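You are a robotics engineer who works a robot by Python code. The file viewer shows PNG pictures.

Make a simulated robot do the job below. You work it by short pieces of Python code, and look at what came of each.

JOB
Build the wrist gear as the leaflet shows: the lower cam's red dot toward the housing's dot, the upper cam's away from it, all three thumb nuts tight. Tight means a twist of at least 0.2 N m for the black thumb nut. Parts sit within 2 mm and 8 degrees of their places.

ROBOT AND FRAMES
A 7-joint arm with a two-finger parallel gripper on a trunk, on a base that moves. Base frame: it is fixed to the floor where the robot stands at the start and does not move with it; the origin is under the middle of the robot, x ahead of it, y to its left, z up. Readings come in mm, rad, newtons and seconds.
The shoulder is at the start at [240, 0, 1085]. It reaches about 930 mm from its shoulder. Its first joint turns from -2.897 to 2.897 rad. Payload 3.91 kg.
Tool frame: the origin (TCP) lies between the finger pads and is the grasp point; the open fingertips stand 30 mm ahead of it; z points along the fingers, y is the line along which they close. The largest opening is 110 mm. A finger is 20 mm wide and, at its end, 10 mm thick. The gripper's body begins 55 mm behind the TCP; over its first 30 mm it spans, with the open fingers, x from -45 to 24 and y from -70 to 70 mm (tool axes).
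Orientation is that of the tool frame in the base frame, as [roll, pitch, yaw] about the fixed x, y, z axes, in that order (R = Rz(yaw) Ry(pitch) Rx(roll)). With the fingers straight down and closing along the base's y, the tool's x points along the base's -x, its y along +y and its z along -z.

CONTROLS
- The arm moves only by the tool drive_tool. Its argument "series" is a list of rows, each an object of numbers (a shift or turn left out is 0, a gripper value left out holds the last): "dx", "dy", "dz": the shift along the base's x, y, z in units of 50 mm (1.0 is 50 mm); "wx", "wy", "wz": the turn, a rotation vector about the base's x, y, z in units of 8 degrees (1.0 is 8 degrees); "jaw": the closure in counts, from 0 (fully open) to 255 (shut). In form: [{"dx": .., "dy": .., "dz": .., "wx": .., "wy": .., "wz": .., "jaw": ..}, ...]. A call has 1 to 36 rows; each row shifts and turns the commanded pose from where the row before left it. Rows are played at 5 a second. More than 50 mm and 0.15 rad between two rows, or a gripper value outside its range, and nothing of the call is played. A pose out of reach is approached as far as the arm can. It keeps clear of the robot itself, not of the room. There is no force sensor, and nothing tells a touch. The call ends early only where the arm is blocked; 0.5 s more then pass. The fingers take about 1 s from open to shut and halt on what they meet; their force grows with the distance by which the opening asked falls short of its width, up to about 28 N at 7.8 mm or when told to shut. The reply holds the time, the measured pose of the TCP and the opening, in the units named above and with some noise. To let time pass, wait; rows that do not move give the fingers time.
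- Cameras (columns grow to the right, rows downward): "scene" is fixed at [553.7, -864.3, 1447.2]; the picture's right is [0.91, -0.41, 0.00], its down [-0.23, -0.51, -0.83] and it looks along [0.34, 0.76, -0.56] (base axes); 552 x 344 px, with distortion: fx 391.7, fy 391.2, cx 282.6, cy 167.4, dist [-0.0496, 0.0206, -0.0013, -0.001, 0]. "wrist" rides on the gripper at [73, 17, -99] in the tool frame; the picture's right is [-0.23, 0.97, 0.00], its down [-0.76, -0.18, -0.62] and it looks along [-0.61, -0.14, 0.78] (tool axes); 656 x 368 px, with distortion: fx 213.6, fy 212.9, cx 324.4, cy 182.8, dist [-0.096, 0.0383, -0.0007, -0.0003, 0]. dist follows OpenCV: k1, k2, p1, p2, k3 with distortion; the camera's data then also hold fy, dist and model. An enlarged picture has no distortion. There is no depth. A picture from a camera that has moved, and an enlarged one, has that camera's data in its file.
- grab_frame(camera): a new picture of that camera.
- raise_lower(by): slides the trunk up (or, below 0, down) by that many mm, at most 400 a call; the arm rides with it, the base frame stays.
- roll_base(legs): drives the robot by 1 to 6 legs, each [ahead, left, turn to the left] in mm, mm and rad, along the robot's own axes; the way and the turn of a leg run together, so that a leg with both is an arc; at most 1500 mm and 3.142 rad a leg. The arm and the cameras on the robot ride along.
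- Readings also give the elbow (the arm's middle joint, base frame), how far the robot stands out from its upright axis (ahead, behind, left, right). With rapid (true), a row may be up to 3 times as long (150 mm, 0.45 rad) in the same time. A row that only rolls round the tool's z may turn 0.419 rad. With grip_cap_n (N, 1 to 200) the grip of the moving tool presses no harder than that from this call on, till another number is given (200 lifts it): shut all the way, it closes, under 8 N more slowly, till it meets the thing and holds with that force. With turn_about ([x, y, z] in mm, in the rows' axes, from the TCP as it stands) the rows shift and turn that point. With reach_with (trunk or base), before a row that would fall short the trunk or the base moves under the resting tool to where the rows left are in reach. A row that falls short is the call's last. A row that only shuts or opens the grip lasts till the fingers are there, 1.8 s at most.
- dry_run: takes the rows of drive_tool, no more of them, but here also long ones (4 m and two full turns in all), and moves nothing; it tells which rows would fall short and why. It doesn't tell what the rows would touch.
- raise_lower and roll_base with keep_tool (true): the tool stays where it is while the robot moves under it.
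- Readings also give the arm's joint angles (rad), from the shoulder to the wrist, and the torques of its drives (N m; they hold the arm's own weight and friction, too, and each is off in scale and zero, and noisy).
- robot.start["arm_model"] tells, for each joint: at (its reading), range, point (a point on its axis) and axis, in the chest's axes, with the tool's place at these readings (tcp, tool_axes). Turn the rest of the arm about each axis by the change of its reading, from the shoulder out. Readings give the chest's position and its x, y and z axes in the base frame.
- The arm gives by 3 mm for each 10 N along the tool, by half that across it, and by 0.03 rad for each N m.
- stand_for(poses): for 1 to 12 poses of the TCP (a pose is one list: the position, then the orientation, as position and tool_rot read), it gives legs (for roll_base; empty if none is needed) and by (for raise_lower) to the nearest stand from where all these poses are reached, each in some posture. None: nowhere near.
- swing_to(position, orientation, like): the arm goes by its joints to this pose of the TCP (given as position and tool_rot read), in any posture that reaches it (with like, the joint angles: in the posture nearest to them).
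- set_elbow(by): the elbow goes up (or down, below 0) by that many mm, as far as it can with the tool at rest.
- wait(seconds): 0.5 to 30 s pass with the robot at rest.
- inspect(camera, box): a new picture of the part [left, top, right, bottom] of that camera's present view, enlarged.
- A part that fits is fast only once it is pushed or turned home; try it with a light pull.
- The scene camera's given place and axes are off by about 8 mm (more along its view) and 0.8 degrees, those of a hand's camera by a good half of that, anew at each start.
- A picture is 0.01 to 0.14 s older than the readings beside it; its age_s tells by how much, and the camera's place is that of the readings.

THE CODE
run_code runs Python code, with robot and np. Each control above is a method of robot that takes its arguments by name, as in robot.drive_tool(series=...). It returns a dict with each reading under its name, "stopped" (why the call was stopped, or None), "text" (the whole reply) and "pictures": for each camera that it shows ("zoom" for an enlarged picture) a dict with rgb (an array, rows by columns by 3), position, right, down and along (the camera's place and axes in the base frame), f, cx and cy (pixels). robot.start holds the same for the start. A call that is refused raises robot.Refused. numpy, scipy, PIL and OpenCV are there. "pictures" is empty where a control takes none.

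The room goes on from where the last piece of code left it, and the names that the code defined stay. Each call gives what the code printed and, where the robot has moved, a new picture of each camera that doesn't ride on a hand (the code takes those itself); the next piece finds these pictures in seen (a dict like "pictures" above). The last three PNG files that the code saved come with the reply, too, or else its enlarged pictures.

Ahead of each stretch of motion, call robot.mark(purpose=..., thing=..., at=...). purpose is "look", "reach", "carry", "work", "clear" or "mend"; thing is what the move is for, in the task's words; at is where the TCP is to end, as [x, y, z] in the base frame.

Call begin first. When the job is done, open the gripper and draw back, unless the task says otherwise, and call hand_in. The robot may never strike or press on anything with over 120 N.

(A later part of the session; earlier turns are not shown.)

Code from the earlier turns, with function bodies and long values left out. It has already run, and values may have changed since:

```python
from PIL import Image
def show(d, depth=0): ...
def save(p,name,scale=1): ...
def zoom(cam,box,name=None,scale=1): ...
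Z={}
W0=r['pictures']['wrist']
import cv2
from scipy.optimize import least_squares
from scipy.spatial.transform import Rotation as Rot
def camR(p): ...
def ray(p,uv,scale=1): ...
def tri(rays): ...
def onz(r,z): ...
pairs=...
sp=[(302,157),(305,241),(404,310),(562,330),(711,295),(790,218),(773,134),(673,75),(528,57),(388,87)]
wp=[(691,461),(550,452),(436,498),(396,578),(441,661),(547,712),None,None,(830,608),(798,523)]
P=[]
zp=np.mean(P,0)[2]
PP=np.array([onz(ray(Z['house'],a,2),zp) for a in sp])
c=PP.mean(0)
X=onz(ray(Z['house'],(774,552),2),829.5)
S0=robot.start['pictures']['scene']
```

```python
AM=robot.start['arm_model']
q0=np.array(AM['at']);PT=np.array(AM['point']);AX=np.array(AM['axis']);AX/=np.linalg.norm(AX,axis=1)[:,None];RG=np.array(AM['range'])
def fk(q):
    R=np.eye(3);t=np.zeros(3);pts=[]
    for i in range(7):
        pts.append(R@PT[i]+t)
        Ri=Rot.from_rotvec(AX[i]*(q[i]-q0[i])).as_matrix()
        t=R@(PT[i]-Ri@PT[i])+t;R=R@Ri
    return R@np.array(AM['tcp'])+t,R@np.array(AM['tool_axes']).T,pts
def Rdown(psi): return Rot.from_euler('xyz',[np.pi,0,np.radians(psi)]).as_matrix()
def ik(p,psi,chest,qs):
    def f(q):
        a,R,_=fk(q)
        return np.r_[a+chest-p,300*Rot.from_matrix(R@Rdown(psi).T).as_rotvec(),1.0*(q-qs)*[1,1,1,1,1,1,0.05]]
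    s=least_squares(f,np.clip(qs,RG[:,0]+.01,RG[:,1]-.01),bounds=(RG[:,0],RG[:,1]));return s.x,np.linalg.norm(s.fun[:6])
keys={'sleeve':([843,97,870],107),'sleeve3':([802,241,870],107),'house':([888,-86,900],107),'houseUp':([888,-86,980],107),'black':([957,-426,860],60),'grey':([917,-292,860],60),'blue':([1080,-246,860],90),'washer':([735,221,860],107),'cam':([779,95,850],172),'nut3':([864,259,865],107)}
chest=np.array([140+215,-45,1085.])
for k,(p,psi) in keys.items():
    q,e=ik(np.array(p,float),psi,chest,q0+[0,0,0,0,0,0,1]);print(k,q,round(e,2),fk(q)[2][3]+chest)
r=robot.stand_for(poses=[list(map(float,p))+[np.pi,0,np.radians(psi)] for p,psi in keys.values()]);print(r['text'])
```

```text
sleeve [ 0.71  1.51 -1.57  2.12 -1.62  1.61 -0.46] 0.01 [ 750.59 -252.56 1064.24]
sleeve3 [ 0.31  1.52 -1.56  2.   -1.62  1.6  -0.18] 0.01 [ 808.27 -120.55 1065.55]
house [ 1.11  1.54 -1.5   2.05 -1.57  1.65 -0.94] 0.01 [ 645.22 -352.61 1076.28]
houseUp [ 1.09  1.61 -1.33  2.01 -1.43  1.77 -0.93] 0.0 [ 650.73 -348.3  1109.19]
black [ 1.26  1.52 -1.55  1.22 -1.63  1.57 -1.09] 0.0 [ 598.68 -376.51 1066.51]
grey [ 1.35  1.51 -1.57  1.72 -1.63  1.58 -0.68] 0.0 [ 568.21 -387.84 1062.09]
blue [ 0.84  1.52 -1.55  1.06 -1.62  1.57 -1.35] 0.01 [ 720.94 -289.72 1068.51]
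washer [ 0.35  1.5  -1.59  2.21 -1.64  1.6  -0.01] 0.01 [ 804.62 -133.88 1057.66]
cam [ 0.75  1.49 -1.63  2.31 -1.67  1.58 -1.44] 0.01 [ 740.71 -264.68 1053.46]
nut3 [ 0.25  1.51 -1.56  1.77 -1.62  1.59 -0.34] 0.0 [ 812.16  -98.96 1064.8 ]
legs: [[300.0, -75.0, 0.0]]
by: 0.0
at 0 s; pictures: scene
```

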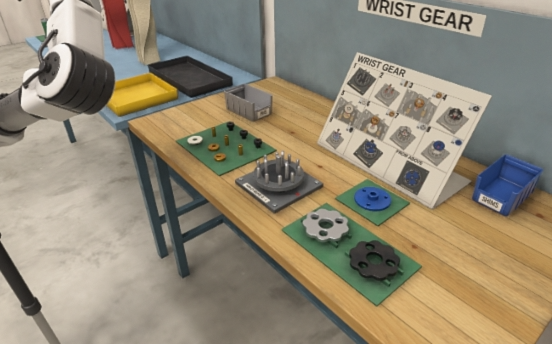

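```python
LOG=[]
def rd(r):
    global ST
    ST=r;LOG.append({k:v for k,v in r.items() if k not in('pictures','text')})
    print('t',r['clock'],'pos',r['position'],'rot',r['tool_rot'],'yaw',round(np.degrees(r['tool_rot'][2]),2),'w',r['width'],'stop',r['stopped'])
    print('  q',r['joint angles'],'tau',r['joint torques'],'elbow',r['elbow'],'chest',r['chest position'])
    return r
robot.mark(purpose='reach',thing='first sleeve',at=[699,50,1200])
r=rd(robot.roll_base(legs=[[215,-45,0]]));print(r['text'])
W1=robot.grab_frame(camera='wrist');print(W1['text']);W1=W1['pictures']['wrist'];save(W1,'l1.png',2)
print({k:v for k,v in W1.items() if k!='rgb'})
```

```text
t 2.0 pos [701.1, 49.4, 1198.8] rot [-3.141, -0.001, 3.14] yaw 179.91 w 110.0 stop None
  q [0.798, 1.908, -0.731, 2.121, -0.77, 2.011, -1.478] tau [0.28, 11.24, 5.43, -3.82, -0.03, 0.01, -0.04] elbow [702.3, -268.9, 1228.6] chest [357.0, -45.6, 1083.1]
clock: 2.0
position: [701.1, 49.4, 1198.8]
tool_rot: [-3.141, -0.001, 3.14]
width: 110.0
joint angles: [0.798, 1.908, -0.731, 2.121, -0.77, 2.011, -1.478]
joint torques: [0.28, 11.24, 5.43, -3.82, -0.03, 0.01, -0.04]
elbow: [702.3, -268.9, 1228.6]
trunk travel left (down, up): [-600.0, 82.0]
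robot x, y, heading: [212.8, -42.5, 0.004]
stands out: [564.0, 340.0, 340.0, 340.0]
chest position: [357.0, -45.6, 1083.1]
chest axes: [[1.0, -0.0013, -0.0003], [0.0013, 1.0, 0.0], [0.0003, 0.0, 1.0]]
taken
{'position': array([ 627.6,   67.3, 1298.6]), 'right': array([0.23, 0.97, 0.  ]), 'down': array([ 0.76, -0.18,  0.62]), 'along': array([ 0.61, -0.14, -0.78]), 'f': 213.6, 'cx': 324.4, 'cy': 182.8, 'fy': 212.9, 'dist': array([-0.1 ,  0.04, -0.  , -0.  ,  0.  ]), 'model': 'radial', 'age_s': 0.089}
at 2 s; pictures: scene, l1.png
```

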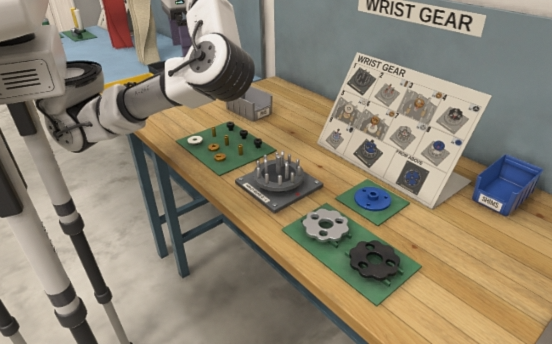

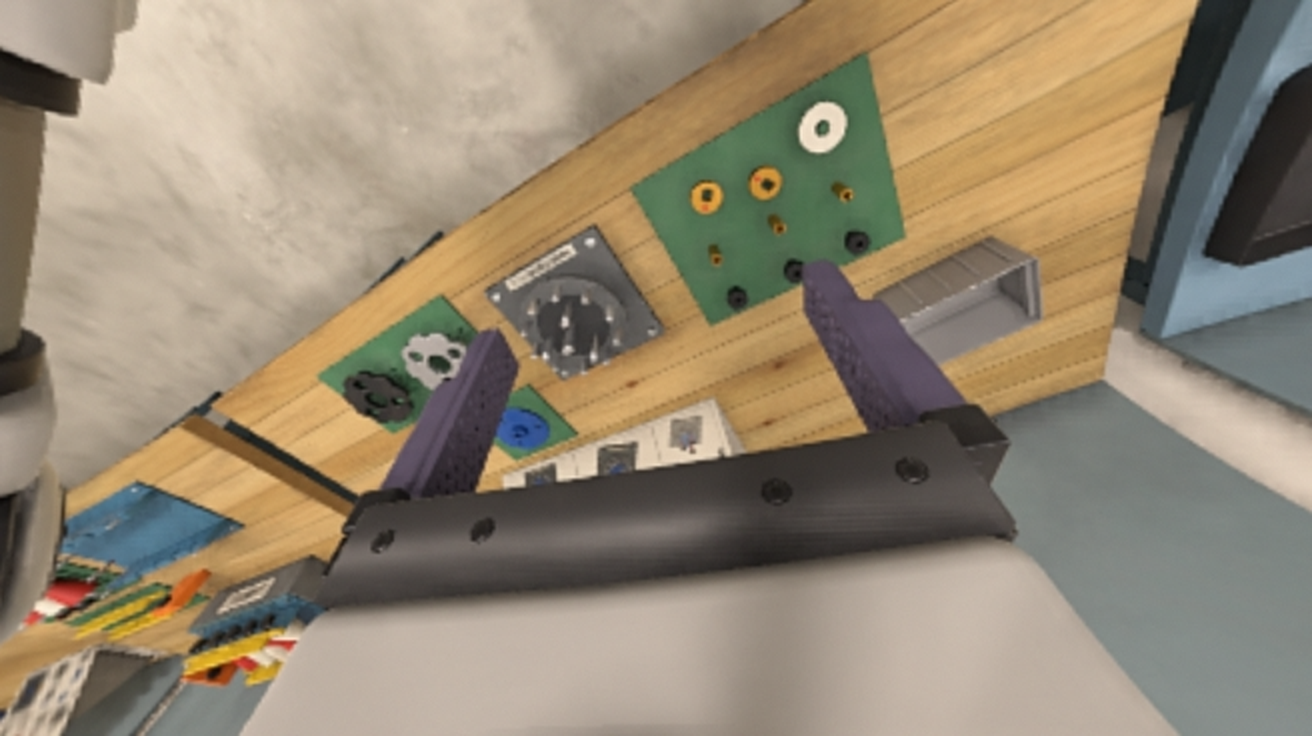

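```python
import pickle
def proj(p,X,pose=None):
    X=np.atleast_2d(np.array(X,float))
    R,o=(camR(p),np.array(p['position'])) if pose is None else pose
    c=(X-o)@R; x=c[:,0]/c[:,2];y=c[:,1]/c[:,2]
    if 'dist' in p:
        k1,k2,p1,p2,k3=p['dist'];r2=x*x+y*y;g=1+k1*r2+k2*r2*r2+k3*r2**3
        x,y=x*g+2*p1*x*y+p2*(r2+2*x*x),y*g+p1*(r2+2*y*y)+2*p2*x*y
        return np.c_[p['f']*x+p['cx'],p['fy']*y+p['cy']]
    return np.c_[p['f']*x+p['cx'],p['f']*y+p['cy']]
VIEWS={}   # name -> dict(full, zooms, reading)
def newview(name):
    f=robot.grab_frame(camera='wrist')['pictures']['wrist']
    VIEWS[name]=dict(full=f,z={},st={k:v for k,v in ST.items() if k not in('pictures','text')});return VIEWS[name]
def zat(cam,full,X,k=6):
    H,W=full['rgb'].shape[:2];u,v=proj(full,X)[0];w=W/k/2;h=H/k/2
    u=min(max(u,w),W-w);v=min(max(v,h),H-h)
    return zoom(cam,[int(round(u-w)),int(round(v-h)),int(round(u+w)),int(round(v+h))])
VIEWS['v0']=dict(full=W0,z={'house':Z['w0house'],'small':Z['w0small']},st={k:v for k,v in robot.start.items() if k not in('pictures','text')})
VIEWS['S']=dict(full=S0,z={k:Z[k] for k in['house','small','grey','black','blue']})
V=newview('v1')
for k,X,m in [('house',[888,-86,860],4.5),('cams',[805,130,830],6),('wash',[770,225,830],6),('nuts',[875,190,840],6),('discs',[935,-360,838],6),('blue',[1080,-246,835],6)]:
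    V['z'][k]=zat('wrist',V['full'],X,m)
V['z']['fL']=zoom('wrist',[195,155,304,216]);V['z']['fR']=zoom('wrist',[370,120,479,181])
def sheet(ims,name,cols=2,scale=1):
    ims=[i['rgb'] if isinstance(i,dict) else i for i in ims]
    h=max(i.shape[0] for i in ims);w=max(i.shape[1] for i in ims);rows=-(-len(ims)//cols)
    A=np.zeros((rows*h,cols*w,3),np.uint8)
    for n,i in enumerate(ims):A[n//cols*h:n//cols*h+i.shape[0],n%cols*w:n%cols*w+i.shape[1]]=i
    save({'rgb':A},name,scale)
save(V['z']['house'],'l1.png',2)
sheet([V['z'][k] for k in['cams','wash','nuts','discs']],'l2.png')
sheet([V['z'][k] for k in['fL','fR']],'l3.png')
```

```text
at 2 s; pictures: l1.png, l2.png, l3.png
```

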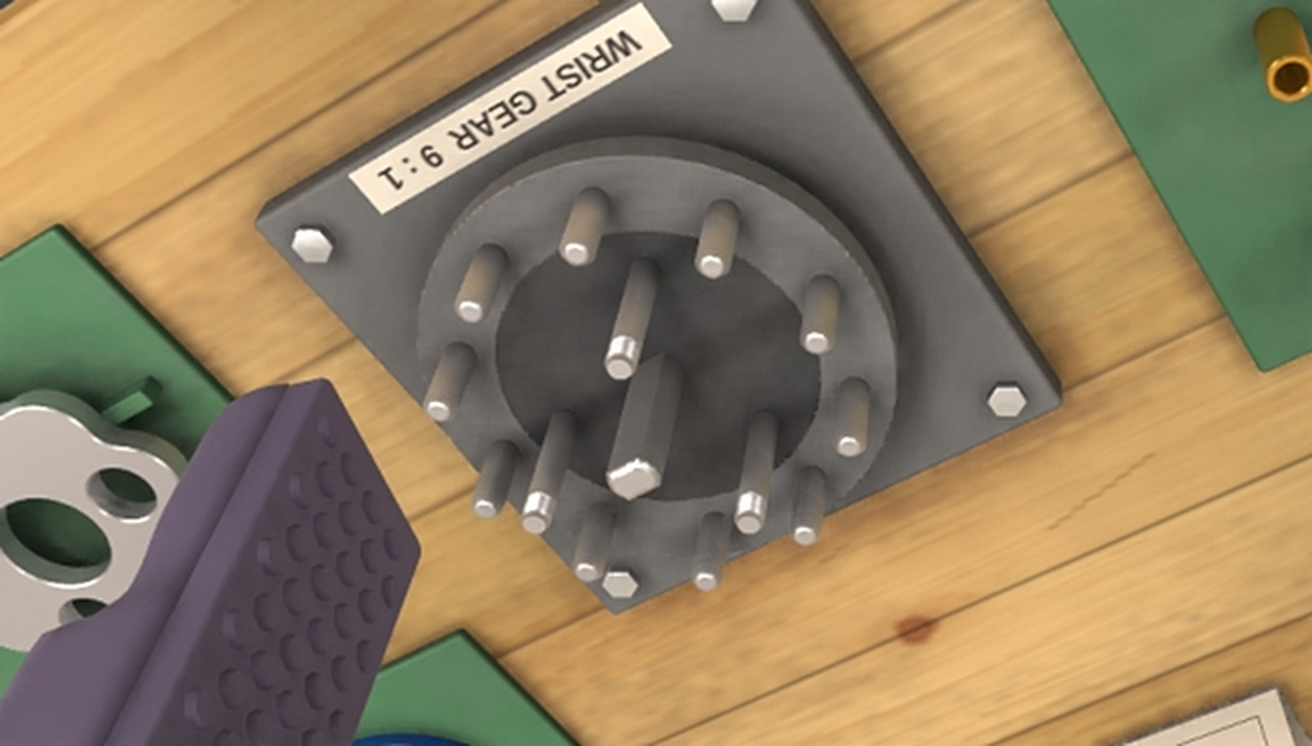

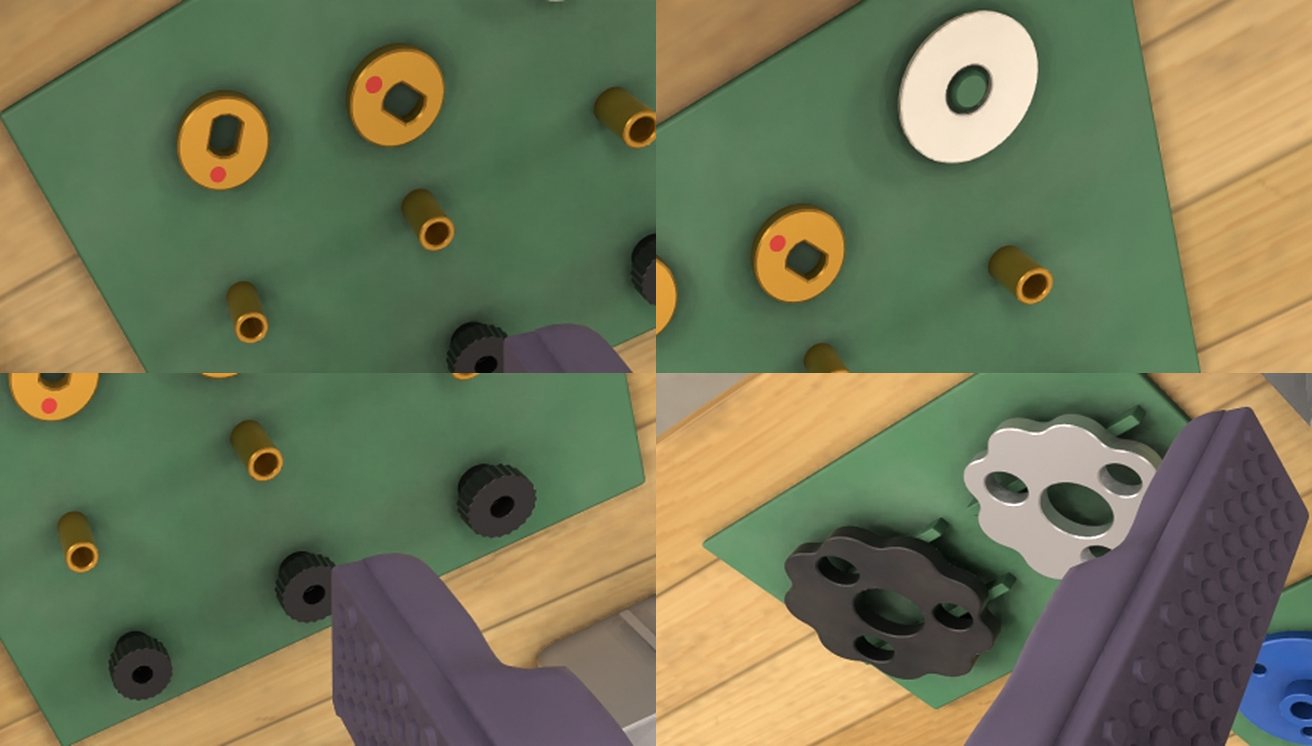

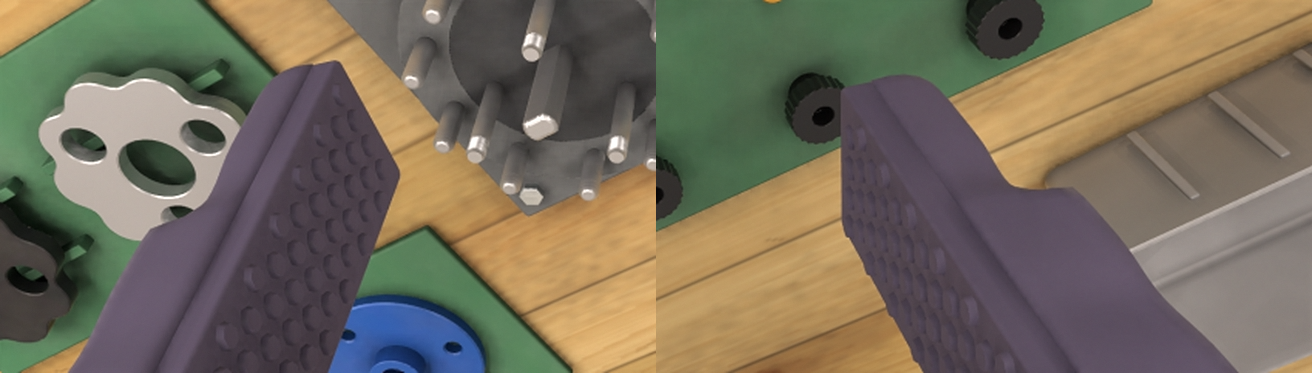

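```python
CMD=dict(p=np.array([700.6,49.6,1199.5]),psi=179.95,jaw=0.)
def jawfor(w): return float(np.clip(255*(1-w/110.),0,255))
def prof(s):
    s=np.clip(s,0,1); return s-np.sin(2*np.pi*s)/(2*np.pi)*0.75
def plan(segs,start=None):
    """segs: dicts with p (abs, None entries keep), psi, w, v (mean mm/s), T, ov (overlap with the previous, s)"""
    c=dict(start or CMD);cur=np.r_[c['p'],c['psi'],c['jaw']];x0=cur.copy();items=[];tend=0
    for s in segs:
        n=cur.copy()
        if 'p' in s:
            for i,a in enumerate(s['p']):
                if a is not None:n[i]=a
        if 'd' in s:n[:3]+=s['d']
        if 'psi' in s:n[3]=s['psi']
        if 'w' in s:n[4]=jawfor(s['w'])
        D=n-cur
        T=s.get('T') or max(np.linalg.norm(D[:3])/s.get('v',125),abs(D[3])/23.,0.4)
        t0=max(0,tend-s.get('ov',0));items.append((t0,T,D));tend=max(tend,t0+T);cur=n
    N=int(np.ceil(tend/0.2-1e-6));k=1
    while True:
        ts=np.linspace(0,tend,N+1)
        X=x0+sum(prof((ts-t0)/T)[:,None]*D for t0,T,D in items)
        d=np.diff(X,axis=0)
        if np.linalg.norm(d[:,:3],axis=1).max()<=49.5 and np.abs(d[:,3]).max()<=8.5:break
        N+=1
    rows=[dict(dx=a[0]/50,dy=a[1]/50,dz=a[2]/50,wz=a[3]/8,jaw=float(np.clip(x[4],0,255))) for a,x in zip(d,X[1:])]
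    rows=[{k:round(float(v),5) for k,v in r.items()} for r in rows]
    return rows,X
def go(segs,dry=False,**kw):
    rows,X=plan(segs)
    if dry:
        print(len(rows),'rows');print(robot.dry_run(series=rows[:36])['text']);return X
    for i in range(0,len(rows),36):
        r=robot.drive_tool(series=rows[i:i+36],**kw)
        x=X[min(i+36,len(rows))];CMD.update(p=x[:3].copy(),psi=x[3],jaw=x[4])
        rd(r);LOG[-1]['cmd']=x.copy()
        print('  rows',len(rows),'cmd',x,'meas-cmd',np.array(r['position'])-x[:3])
        if r['stopped']:print(r['text']);break
    return r
segs=[dict(p=[843.5,97,925],psi=167,w=32)]
go(segs,dry=True)
robot.mark(purpose='reach',thing='first sleeve',at=[843.5,97,867])
r=go(segs);print(r['text'],list(r['pictures']))
V=newview('v2');save(V['full'],'l1.png',2)
```

```text
13 rows
every row is in reach
t 5.1 pos [843.8, 97.1, 926.0] rot [-3.141, -0.004, 2.914] yaw 166.96 w 32.1 stop None
  q [0.714, 1.719, -1.527, 2.115, -1.417, 1.532, -1.513] tau [0.67, 14.21, 8.94, -0.09, -0.02, -0.02, -0.01] elbow [748.0, -252.3, 1140.9] chest [357.3, -45.7, 1082.7]
  rows 13 cmd [843.5   97.   925.   167.   180.82] meas-cmd [0.3 0.1 1. ]
clock: 5.1
position: [843.8, 97.1, 926.0]
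tool_rot: [-3.141, -0.004, 2.914]
width: 32.1
joint angles: [0.714, 1.719, -1.527, 2.115, -1.417, 1.532, -1.513]
joint torques: [0.67, 14.21, 8.94, -0.09, -0.02, -0.02, -0.01]
elbow: [748.0, -252.3, 1140.9]
joints allow a turn about the tool's z of: [4.538, -1.396]
trunk travel left (down, up): [-600.0, 82.0]
robot x, y, heading: [213.3, -42.6, 0.004]
stands out: [674.0, 340.0, 340.0, 340.0]
chest position: [357.3, -45.7, 1082.7]
chest axes: [[1.0, -0.0013, 0.0001], [0.0013, 1.0, 0.0], [-0.0001, 0.0, 1.0]] []
at 5 s; pictures: scene, l1.png
```

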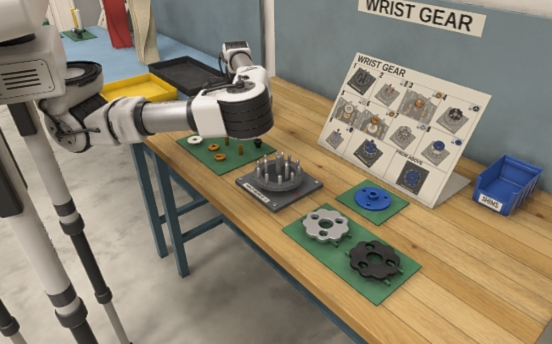

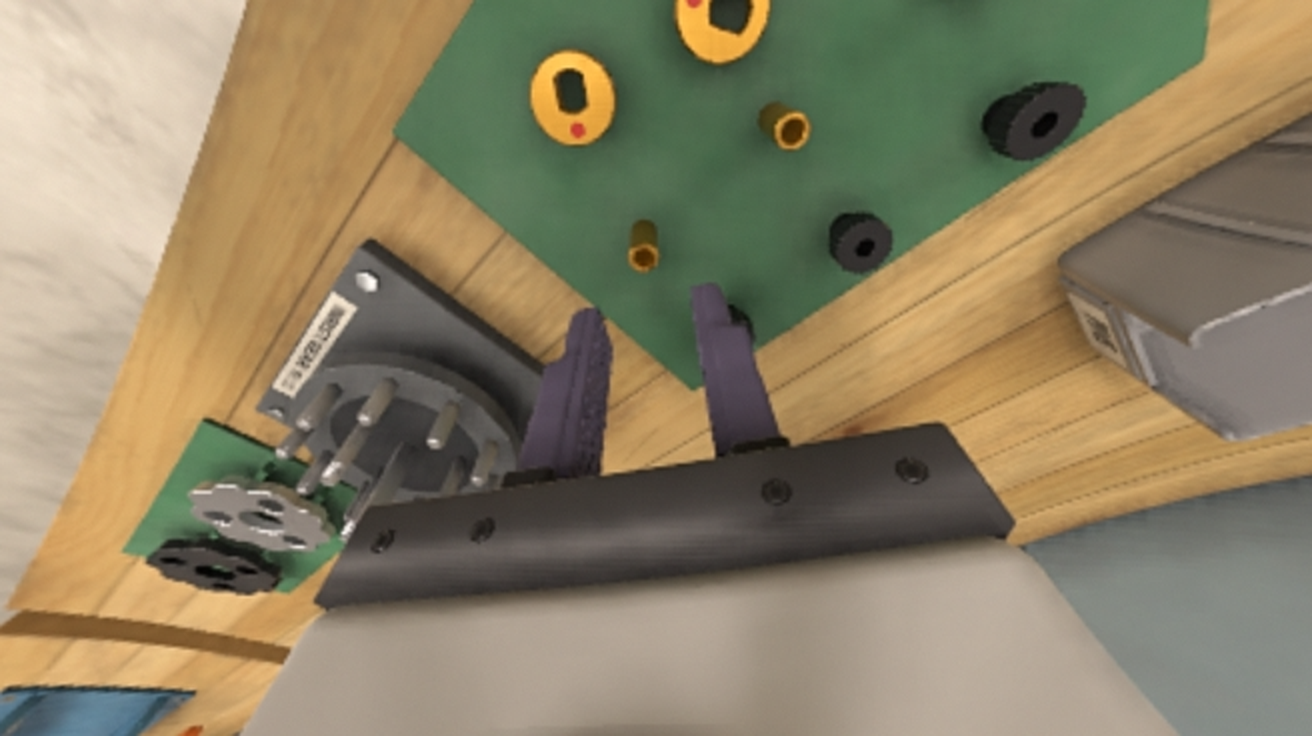

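```python
from scipy.ndimage import map_coordinates, gaussian_filter
from PIL import ImageDraw
LM={'sl1':[843.5,96.9,851],'sl2':[822.9,168.7,850],'sl3':[802.2,240.8,849.3],'n1':[905.7,115,844.8],'n2':[885.2,187.2,843.9],'n3':[864.3,259,843.1],
'dot1':[789.5,93.9,830.3],'dot2':[771,153.3,829.8],'wash':[735,221.3,832.1],'hdot':[910,-158.2,829.5]}
LM={k:np.array(v,float) for k,v in LM.items()}
for k in ['sl1','sl2','n2','n3','dot1','dot2']: V['z'][k]=zat('wrist',V['full'],LM[k])
V['z']['house']=zat('wrist',V['full'],[865,-70,870],4)
V['z']['fing']=zoom('wrist',[272,130,381,191])
sheet([V['z'][k] for k in['sl1','dot1','house','fing']],'l1.png')
print({k:v for k,v in V['full'].items() if k!='rgb'})
for n in ['v0','v1','v2']:
    v=VIEWS[n];R=Rot.from_euler('xyz',v['st']['tool_rot']).as_matrix()
    print(n,R.T@(v['full']['position']-np.array(v['st']['position'])),np.round((R.T@camR(v['full'])).T,4).tolist())
```

```text
{'position': array([ 775.5,  128.4, 1025.5]), 'right': array([ 0.44,  0.9 , -0.  ]), 'down': array([ 0.7 , -0.35,  0.62]), 'along': array([ 0.56, -0.27, -0.78]), 'f': 213.6, 'cx': 324.4, 'cy': 182.8, 'fy': 212.9, 'dist': array([-0.1 ,  0.04, -0.  , -0.  ,  0.  ]), 'model': 'radial', 'age_s': 0.114}
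v0 [ 73.89  18.38 -99.31] [[-0.2295, 0.9733, -0.0025], [-0.7613, -0.1811, -0.6226], [-0.6064, -0.141, 0.7825]]
v1 [ 73.63  17.72 -99.74] [[-0.228, 0.9737, -0.0016], [-0.7614, -0.1793, -0.623], [-0.6069, -0.1408, 0.7822]]
v2 [ 74.    15.02 -99.21] [[-0.2268, 0.9739, -0.001], [-0.7611, -0.1779, -0.6237], [-0.6076, -0.1407, 0.7817]]
at 5 s; pictures: l1.png
```

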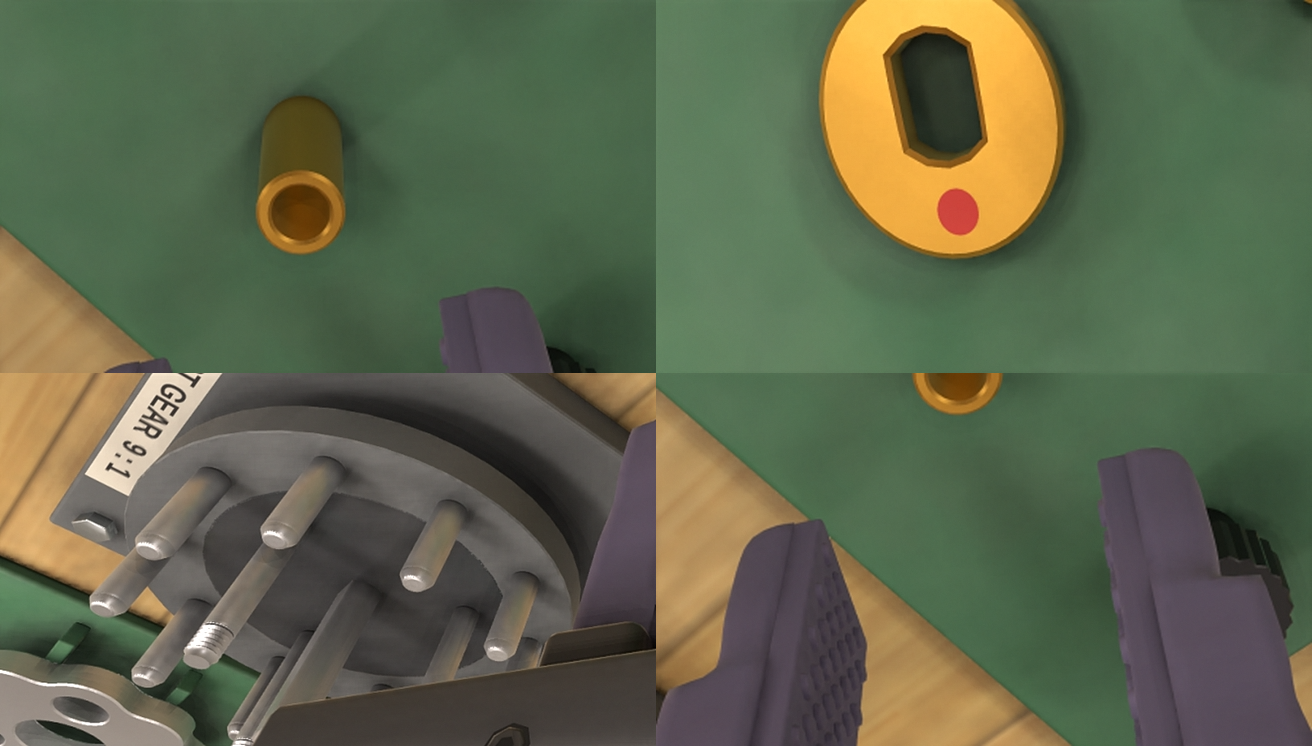

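```python
def chan(p,ch):
    key='_c'+ch
    if key not in p:
        a=p['rgb'].astype(float)
        p[key]=gaussian_filter({'R':a[...,0],'G':a[...,1],'B':a[...,2],'L':a.mean(2),'RG':a[...,0]-a[...,1],'BG':a[...,2]-a[...,1],'RB':a[...,0]-a[...,2]}[ch],0.6)
    return p[key]
def edges(p,uv,nrm,ch,pol,rng,minc=3):
    """search along nrm; pol=+1: brighter outward, -1 darker outward, 0 any"""
    I=chan(p,ch);s=np.arange(-rng,rng+.01,.25)
    Q=uv[:,None,:]+s[None,:,None]*nrm[:,None,:]
    g=(map_coordinates(I,[Q[...,1]+.5*nrm[:,1:2],Q[...,0]+.5*nrm[:,0:1]],order=3,mode='nearest')-map_coordinates(I,[Q[...,1]-.5*nrm[:,1:2],Q[...,0]-.5*nrm[:,0:1]],order=3,mode='nearest'))
    g=g*pol if pol else np.abs(g)
    i=g.argmax(1);n=np.arange(len(uv));ok=(i>0)&(i<len(s)-1)&(g[n,i]>minc);i=np.clip(i,1,len(s)-2)
    a,b,c=g[n,i-1],g[n,i],g[n,i+1];t=s[i]+.25*.5*(a-c)/np.minimum(a-2*b+c,-1e-9)
    E=uv+t[:,None]*nrm;H,W=I.shape
    ok&=(E[:,0]>2)&(E[:,0]<W-3)&(E[:,1]>2)&(E[:,1]<H-3)
    return E,ok
def circ(C,r,a): return np.c_[C[0]+r*np.cos(a),C[1]+r*np.sin(a),np.full(len(a),C[2])]
def circ_uvn(p,pose,C,r,a):
    uv=proj(p,circ(C,r,a),pose);t=proj(p,circ(C,r,a+1e-3),pose)-uv;t/=np.linalg.norm(t,axis=1)[:,None]
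    n=np.c_[t[:,1],-t[:,0]];n*=np.sign(((proj(p,circ(C,r+.1,a),pose)-uv)*n).sum(1))[:,None];return uv,n
def fitcircle(p,pose,C,r,ch,pol,search=0,a=None,fixr=False,rngs=(3,2,1.5)):
    C=np.array(C,float);a=np.linspace(0,2*np.pi,72,endpoint=False) if a is None else a
    if search:
        I=chan(p,ch);best=(-1e9,0,0);uv,n=circ_uvn(p,pose,C,r,a)
        d=np.arange(-search,search+1,1.);DX,DY=np.meshgrid(d,d);D=np.c_[DX.ravel(),DY.ravel()]
        A=uv[None]+D[:,None];f=lambda Q:map_coordinates(I,[Q[...,1],Q[...,0]],order=1,mode='nearest')
        g=pol*(f(A+1.5*n)-f(A-1.5*n));sc=(np.sign(g)*np.sqrt(np.abs(g))).mean(1)
        C=onz(ray2(p,proj(p,C,pose)[0]+D[sc.argmax()],pose),C[2])
    for rng in rngs:
        uv,n=circ_uvn(p,pose,C,r,a);E,ok=edges(p,uv,n,ch,pol,rng)
        if ok.sum()<10:return None
        f=lambda x:((proj(p,circ([x[0],x[1],C[2]],r if fixr else x[2],a[ok]),pose)-E[ok])*n[ok]).sum(1)
        s=least_squares(f,[C[0],C[1],r],loss='cauchy',f_scale=.4);C[:2]=s.x[:2];r=r if fixr else s.x[2]
    return dict(C=C,r=r,uv=proj(p,C,pose)[0],mad=np.median(np.abs(s.fun)),n=int(ok.sum()),E=E[ok])
def ray2(p,uv,pose):
    o,d=ray(p,uv);return pose[1],pose[0]@camR(p).T@d
def crop(p,uv,half=40,out=200,pts=None,lines=None):
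    im=Image.fromarray(p['rgb']);x0=int(round(uv[0]-half));y0=int(round(uv[1]-half));s=out/(2*half)
    im=im.crop((x0,y0,x0+2*half,y0+2*half)).resize((out,out),Image.BICUBIC);d=ImageDraw.Draw(im)
    T=lambda q:((q[0]-x0+.5)*s-.5,(q[1]-y0+.5)*s-.5)
    for q in (pts if pts is not None else []):
        x,y=T(q);d.ellipse([x-.6,y-.6,x+.6,y+.6],fill=(0,255,255))
    for L in (lines or []): d.line([T(q) for q in L],fill=(0,255,255),width=1)
    return np.array(im)
SPEC={'sl':(5.8,'R',-1),'n':(4.2,'L',1),'dot':(3,'RG',-1),'wash':(7.5,'B',1),'hdot':(4.5,'RG',-1)}
def spec(k): return SPEC[k.rstrip('0123456789')]
def nompose(v): return camR(v['full']),np.array(v['full']['position'],float)
OBS={}
def measure(vn,zn,k,pose=None,search=12):
    v=VIEWS[vn];p=v['z'][zn];r,ch,pol=spec(k)
    o=fitcircle(p,pose or nompose(v),LM[k],r,ch,pol,search)
    if o is None: print(vn,k,'none');return np.zeros((160,160,3),np.uint8)
    OBS[vn,k]=(p,o['uv'],.3);print(vn,k,o['C'],round(o['r'],2),round(o['mad'],2),o['n'])
    return crop(p,o['uv'],int(np.abs(o['E']-o['uv']).max()*1.5+5),160,o['E'])
ims=[]
for k in ['sl1','sl2','sl3','n1','n2','n3','dot1','dot2','wash']: ims.append(measure('S','small',k,search=6));ims.append(measure('v0','w0small' if 0 else 'small',k,search=6))
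ims.append(measure('S','house','hdot',search=6))
for zn,k in [('cams','sl1'),('cams','sl2'),('wash','sl3'),('nuts','n1'),('nuts','n2'),('nuts','n3'),('cams','dot1'),('cams','dot2'),('wash','wash')]: ims.append(measure('v1',zn,k,search=16))
for k in ['sl1','sl2','n2','n3','dot1']: ims.append(measure('v2',k,k,search=40))
sheet(ims,'l1.png',8)
```

```text
S sl1 [843.69  96.59 851.  ] 6.42 0.19 72
v0 sl1 [842.74  96.69 851.  ] 6.36 0.2 72
S sl2 [822.89 168.64 850.  ] 6.38 0.22 72
v0 sl2 [822.54 168.69 850.  ] 6.37 0.19 72
S sl3 [801.97 239.81 849.3 ] 6.2 0.23 61
v0 sl3 [801.9 240.9 849.3] 6.34 0.2 72
S n1 [906.11 115.47 844.8 ] 4.12 0.11 72
v0 n1 [905.2  115.08 844.8 ] 4.24 0.12 72
S n2 [885.19 187.31 843.9 ] 4.11 0.1 72
v0 n2 [884.95 187.02 843.9 ] 4.22 0.15 72
S n3 [864.18 259.01 843.1 ] 4.16 0.11 72
v0 n3 [864.51 259.31 843.1 ] 4.24 0.14 72
S dot1 [789.71  94.26 830.3 ] 2.78 0.07 72
v0 dot1 [789.02  93.88 830.3 ] 2.82 0.06 72
S dot2 [771.21 153.13 829.8 ] 2.77 0.05 72
v0 dot2 [770.69 153.25 829.8 ] 2.8 0.07 72
S wash [735.14 221.4  832.1 ] 7.6 0.11 72
v0 wash [735.14 221.08 832.1 ] 7.77 0.08 72
S hdot [ 909.95 -158.13  829.5 ] 4.91 0.05 72
v1 sl1 [844.28  96.06 851.  ] 6.3 0.24 72
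v1 sl2 [823.43 168.18 850.  ] 6.3 0.15 72
v1 sl3 [802.2  240.48 849.3 ] 6.36 0.18 72
v1 n1 [906.23 114.35 844.8 ] 4.33 0.12 72
v1 n2 [885.46 186.48 843.9 ] 4.34 0.1 72
v1 n3 [864.66 258.77 843.1 ] 4.38 0.16 72
v1 dot1 [789.98  93.17 830.3 ] 2.93 0.05 72
v1 dot2 [771.39 152.73 829.8 ] 2.93 0.04 72
v1 wash [735.   220.66 832.1 ] 7.7 0.17 72
v2 sl1 [845.16  91.64 851.  ] 6.15 0.15 49
v2 sl2 [823.69 164.92 850.  ] 6.13 0.06 68
v2 n2 [886.81 183.74 843.9 ] 4.44 0.11 72
v2 n3 [865.47 257.5  843.1 ] 4.45 0.13 72
v2 dot1 [789.71  88.82 830.3 ] 3.01 0.06 72
at 5 s; pictures: l1.png
```

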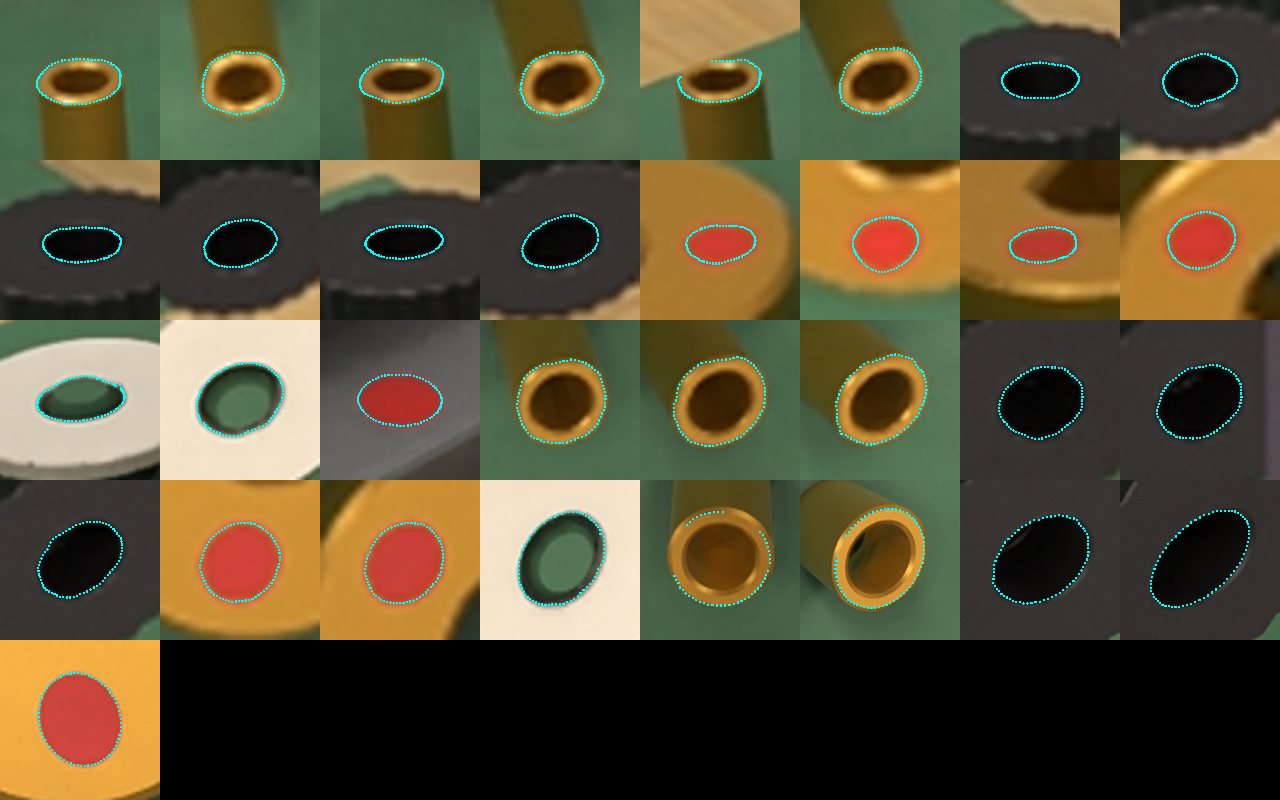

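```python
SPEC['sl']=(6.45,'R',-1)
for k in ['sl1','sl2']: measure('v2',k,k,search=40)
del OBS['S','sl3']
def man(vn,zn,k,uv,scale=2,sig=.7,off=(0,0)):
    p=VIEWS[vn]['z'][zn];OBS[vn,k]=(p,(np.array(uv,float)-off+.5)/scale-.5,sig)
# ring pins: index i at angle -73+36i
idx=[6,7,8,9,0,1,2,3,4,5]
for i,a,b in zip(idx,sp,wp):
    man('S','house','p%d'%i,a)
    if b: man('v0','house','p%d'%i,b)
for i,a in {6:(712,266),7:(575,253),8:(469,309),9:(437,410),0:(485,508),1:(586,572),2:(706,580),3:(805,535),4:(849,446),5:(816,342)}.items(): man('v1','house','p%d'%i,a)
for k,a,b,c in [('sA',(392,124),(596,575),(619,368)),('sB',(643,171),(500,701),(534,522)),('sC',(594,35),None,(748,522)),('bA',(99,363),(712,168),None),('bB',(503,667),(255,373),(311,246)),('bC',(1002,402),None,(620,585)),('bD',None,(996,505),(1006,402))]:
    for vn,u in zip(['S','v0','v1'],[a,b,c]):
        if u: man(vn,'house',k,u)
for k,u in {'p6':(278,541),'p7':(150,552),'p8':(103,610),'p9':(145,680),'p5':(414,584),'p4':(497,654),'sA':(198,662)}.items(): man('v2','house',k,u,1,1.5,(0,373))
for k in set(k for _,k in OBS):
    if k not in LM: LM[k]=tri([ray(p,uv) for (vn,kk),(p,uv,s) in OBS.items() if kk==k and vn!='v2'])[0]
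FING=[('v1','fL',(331,61),1,-1,110),('v1','fL',(399,174),-1,-1,110),('v1','fR',(185,91),1,1,110),('v1','fR',(189,233),-1,1,110),
      ('v2','fing',(165,147),1,-1,32),('v2','fing',(210,282),-1,-1,32),('v2','fing',(443,88),1,1,32)]
CAM0=np.array([73.3,17,-99.3]);_m=np.array([[-0.2281,0.9736,0],[-0.7613,-0.1784,-0.6233],[-0.607,-0.1421,0.7819]]).T;u_,_,vt_=np.linalg.svd(_m);CR0=u_@vt_
def rv(x): return Rot.from_rotvec(x).as_matrix()
def toolread(st): return Rot.from_euler('xyz',st['tool_rot']).as_matrix(),np.array(st['position'],float)
def BA(verbose=True,fingw=1):
    global HE,SC,FG
    vs=[v for v in VIEWS if v!='S' and any(vn==v for vn,_ in OBS)];ks=sorted(set(k for _,k in OBS))
    def unpack(x):
        he=(CR0@rv(x[3:6]/1e3),CAM0+x[:3]);R,o=nompose(VIEWS['S']);P={'S':(rv(x[9:12]/1e3)@R,o+x[6:9])};T={}
        for i,v in enumerate(vs):
            y=x[15+6*i:21+6*i];R,t=toolread(VIEWS[v]['st']);R=rv(y[3:]/1e3)@R;t=t+y[:3];T[v]=(R,t);P[v]=(R@he[0],t+R@he[1])
        L={k:LM[k]+x[15+6*len(vs)+3*j:][:3] for j,k in enumerate(ks)}
        return he,P,T,L
    def res(x,parts=False):
        he,P,T,L=unpack(x)
        o=np.array([(proj(p,L[k],P[vn])[0]-uv)/s for (vn,k),(p,uv,s) in OBS.items()])
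        f=np.array([(proj(VIEWS[vn]['z'][zn],[sx*(10+x[12]),sy*(w/2+x[13]),30+x[14]],he)[0]-uv)/2.5*fingw for vn,zn,uv,sx,sy,w in FING])
        pr=[x[:3]/3,x[3:6]/5,x[6:9]/6,x[9:12]/9,x[12:15]/[.7,.7,.4]]
        for i,v in enumerate(vs):
            y=x[15+6*i:21+6*i];pr+=[y[:3]/.8,y[3:]/1.5]
            R,t=T[v];Rc,oc=nompose(VIEWS[v]);pr+=[(t+R@CAM0-oc)/.8,Rot.from_matrix(R@CR0@Rc.T).as_rotvec()*1e3/1.5]
            c=VIEWS[v]['st'].get('cmd')
            if c is not None: pr+=[(t-c[:3])/.8]
        if parts:return o,f,pr
        ro=np.sign(o)*np.sqrt(2*2*(np.sqrt(1+o*o/2)-1))
        return np.r_[ro.ravel(),f.ravel(),np.concatenate(pr)]
    n=15+6*len(vs)+3*len(ks);s=least_squares(res,np.zeros(n),method='lm');x=s.x
    he,P,T,L=unpack(x);HE=he;SC=P['S'];FG=x[12:15]
    for v in P:VIEWS[v]['pose']=P[v]
    for v in T:VIEWS[v]['tool']=T[v]
    sd=np.sqrt(np.diag(np.linalg.inv(s.jac.T@s.jac)));o,f,pr=res(x,True)
    LM.update(L)
    if verbose:
        print('he',x[:6],'sd',sd[:6]);print('scene',x[6:12],'sd',sd[6:12]);print('fing',x[12:15],(f*2.5).round(1).tolist())
        for i,v in enumerate(vs):print(v,'tool-read',x[15+6*i:21+6*i],T[v][1],'tilt mrad',T[v][0][:2,2]*1e3)
        print('rms',np.sqrt((o**2).mean()),'big',[(k,e.round(1).tolist()) for k,e in zip(OBS,o) if np.abs(e).max()>2.5])
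VIEWS['v2']['st']['cmd']=LOG[-1]['cmd']
BA()
for k in sorted(LM):print(k,LM[k])
```

```text
v2 sl1 [844.86  91.86 851.  ] 6.54 0.15 64
v2 sl2 [823.37 164.73 850.  ] 6.47 0.26 60
he [ 9.28  1.99 -1.68 -5.02 -0.52 -0.95] sd [0.53 0.3  0.84 1.67 1.68 2.03]
scene [-1.33 -7.4  -3.1   8.79  2.89  4.84] sd [2.32 2.07 2.68 2.37 2.4  2.06]
fing [0.02 0.66 0.02] [[2.2, -1.0], [-0.5, 4.9], [3.5, -0.2], [-0.3, -0.1], [-1.5, -0.8], [0.2, -4.7], [-3.4, 1.5]]
v0 tool-read [ 0.23  0.6  -0.4   1.65 -0.1  -1.26] [ 484.13   95.4  1199.6 ] tilt mrad [0.1  1.05]
v1 tool-read [-0.43  0.65  0.98  1.05  0.02  1.2 ] [ 700.67   50.05 1199.78] tilt mrad [-1.02  0.46]
v2 tool-read [-0.63 -0.63 -0.59 -0.4  -0.39 -0.08] [843.17  96.47 925.41] tilt mrad [-3.64 -0.07]
rms 0.45623020063946235 big []
bA [791.72 -39.29 836.51]
bB [ 832.68 -177.23  837.34]
bC [ 970.25 -136.14  836.91]
bD [929.99   1.18 835.96]
dot1 [782.05  93.84 834.76]
dot2 [763.4  153.06 834.52]
hdot [ 923.78 -117.01  796.07]
n1 [898.31 115.18 849.25]
n2 [877.04 186.93 849.06]
n3 [855.71 258.44 848.93]
p0 [ 896.48 -140.25  888.93]
p1 [ 924.24 -120.82  888.91]
p2 [935.49 -88.68 888.77]
p3 [926.05 -56.34 888.39]
p4 [899.1  -35.96 888.59]
p5 [865.23 -35.08 888.69]
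p6 [837.55 -54.17 888.54]
p7 [826.02 -86.22 889.02]
p8 [ 835.64 -118.91  888.93]
p9 [ 862.66 -139.52  888.85]
sA [849.19 -79.94 909.1 ]
sB [ 890.39 -119.03  909.15]
sC [903.39 -63.71 908.64]
sl1 [836.39  96.8  854.98]
sl2 [814.94 168.44 854.86]
sl3 [793.58 240.23 854.63]
wash [726.73 220.16 838.06]
at 5 s; pictures: none, as the robot has not moved
```

```python
r=go([dict(p=[836.8,97.3,None],T=0.6),dict(p=[None,None,870.5],w=26,T=1.0,ov=0.6)])
def newview(name):
    f=robot.grab_frame(camera='wrist')['pictures']['wrist']
    v=dict(full=f,z={},st={k:v for k,v in ST.items() if k not in('pictures','text')});v['st']['cmd']=np.r_[CMD['p'],CMD['psi'],CMD['jaw']]
    R,t=toolread(v['st']);t=(t+2*CMD['p'])/3;v['tool']=(R,t);v['pose']=(R@HE[0],t+R@HE[1]);VIEWS[name]=v;return v
def zat(cam,v,X,k=6):
    full=v['full'];H,W=full['rgb'].shape[:2];u,vv=proj(full,X,v['pose'])[0];w=W/k/2;h=H/k/2
    u=min(max(u,w),W-w);vv=min(max(vv,h),H-h)
    return zoom(cam,[int(round(u-w)),int(round(vv-h)),int(round(u+w)),int(round(vv+h))])
V=newview('v3')
ims=[]
for k in ['sl1','sl2','n2','n3','dot1']:
    V['z'][k]=zat('wrist',V,LM[k]);ims.append(measure('v3',k,k,V['pose'],search=20))
save(V['z']['sl1'],'l1.png',2);sheet(ims,'l2.png',5)
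```

```text
t 6.9 pos [837.7, 96.5, 871.7] rot [-3.14, -0.004, 2.914] yaw 166.96 w 30.0 stop None
  q [0.707, 1.66, -1.642, 2.143, -1.532, 1.463, -1.482] tau [0.12, 13.92, 8.44, 0.36, -0.05, -0.05, -0.06] elbow [753.4, -251.4, 1115.5] chest [357.3, -45.7, 1082.7]
  rows 5 cmd [836.8   97.3  870.5  167.   194.73] meas-cmd [ 0.9 -0.8  1.2]
v3 sl1 [836.66  97.13 854.98] 6.44 0.19 66
v3 sl2 [815.46 168.6  854.86] 6.46 0.1 51
v3 n2 [877.11 186.91 849.06] 4.3 0.12 72
v3 n3 [855.85 258.11 848.93] 4.3 0.21 72
v3 dot1 [782.52  94.13 834.76] 2.97 0.05 72
at 7 s; pictures: scene, l1.png, l2.png
```

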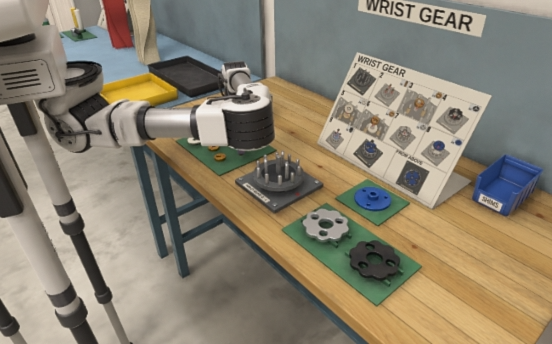

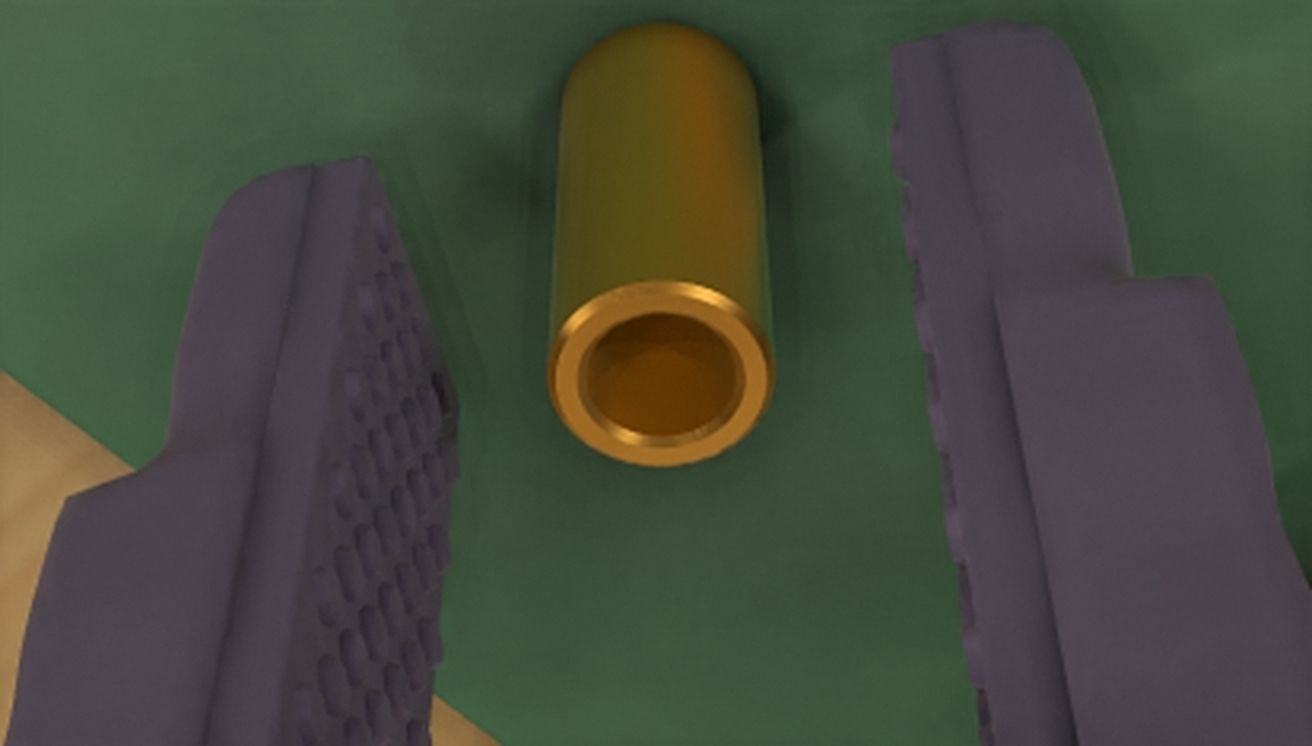

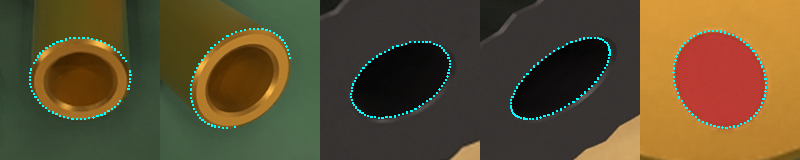

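```python
def grip(w,**kw):
    j=jawfor(w);r=robot.drive_tool(series=[dict(jaw=j)],**kw);CMD['jaw']=j;rd(r);LOG[-1]['cmd']=np.r_[CMD['p'],CMD['psi'],j];return r
grip(0)
V=newview('v4');V['z']['held']=zat('wrist',V,LM['sl1']-[0,0,10])
V['z']['dot1']=zat('wrist',V,LM['dot1']);V['z']['n2']=zat('wrist',V,LM['n2']);V['z']['sl2']=zat('wrist',V,LM['sl2']);V['z']['n3']=zat('wrist',V,LM['n3'])
for k in ['sl2','n2','n3','dot1']: measure('v4',k,k,V['pose'],search=10)
save(V['z']['held'],'l1.png',1)
if 9<ST['width']<14:
    robot.mark(purpose='carry',thing='first sleeve',at=[849.5,-79.6,906])
    go([dict(p=[None,None,972],T=1.0),dict(p=[849.6,-79.5,None],T=1.4,ov=0.55),dict(p=[None,None,961],T=0.6,ov=0.3)])
    V=newview('v5');V['z']['held']=zat('wrist',V,LM['sA']+[0,0,12]);V['z']['house']=zat('wrist',V,[880,-86,885],2.5)
    save(V['z']['held'],'l2.png',1);save(V['z']['house'],'l3.png',2)
```

```text
t 7.5 pos [837.7, 96.5, 871.5] rot [-3.14, -0.004, 2.914] yaw 166.96 w 11.9 stop None
  q [0.707, 1.66, -1.644, 2.143, -1.532, 1.463, -1.482] tau [0.26, 13.72, 8.65, 0.36, 0.0, 0.0, -0.02] elbow [753.4, -251.4, 1115.5] chest [357.3, -45.7, 1082.7]
v4 sl2 [815.48 168.62 854.86] 6.46 0.08 52
v4 n2 [877.18 186.94 849.06] 4.31 0.14 72
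v4 n3 [855.93 258.2  848.93] 4.31 0.21 72
v4 dot1 [782.52  94.1  834.76] 2.97 0.05 72
t 10.0 pos [849.7, -79.2, 962.1] rot [-3.14, -0.004, 2.914] yaw 166.96 w 11.9 stop None
  q [1.176, 1.702, -1.408, 2.154, -1.368, 1.635, -1.92] tau [-0.44, 13.35, 8.19, -1.03, -0.08, -0.11, 0.0] elbow [623.1, -362.7, 1134.8] chest [357.3, -45.7, 1082.7]
  rows 11 cmd [849.6 -79.5 961.  167.  255. ] meas-cmd [0.1 0.3 1.1]
at 10 s; pictures: scene, l1.png, l2.png, l3.png
```

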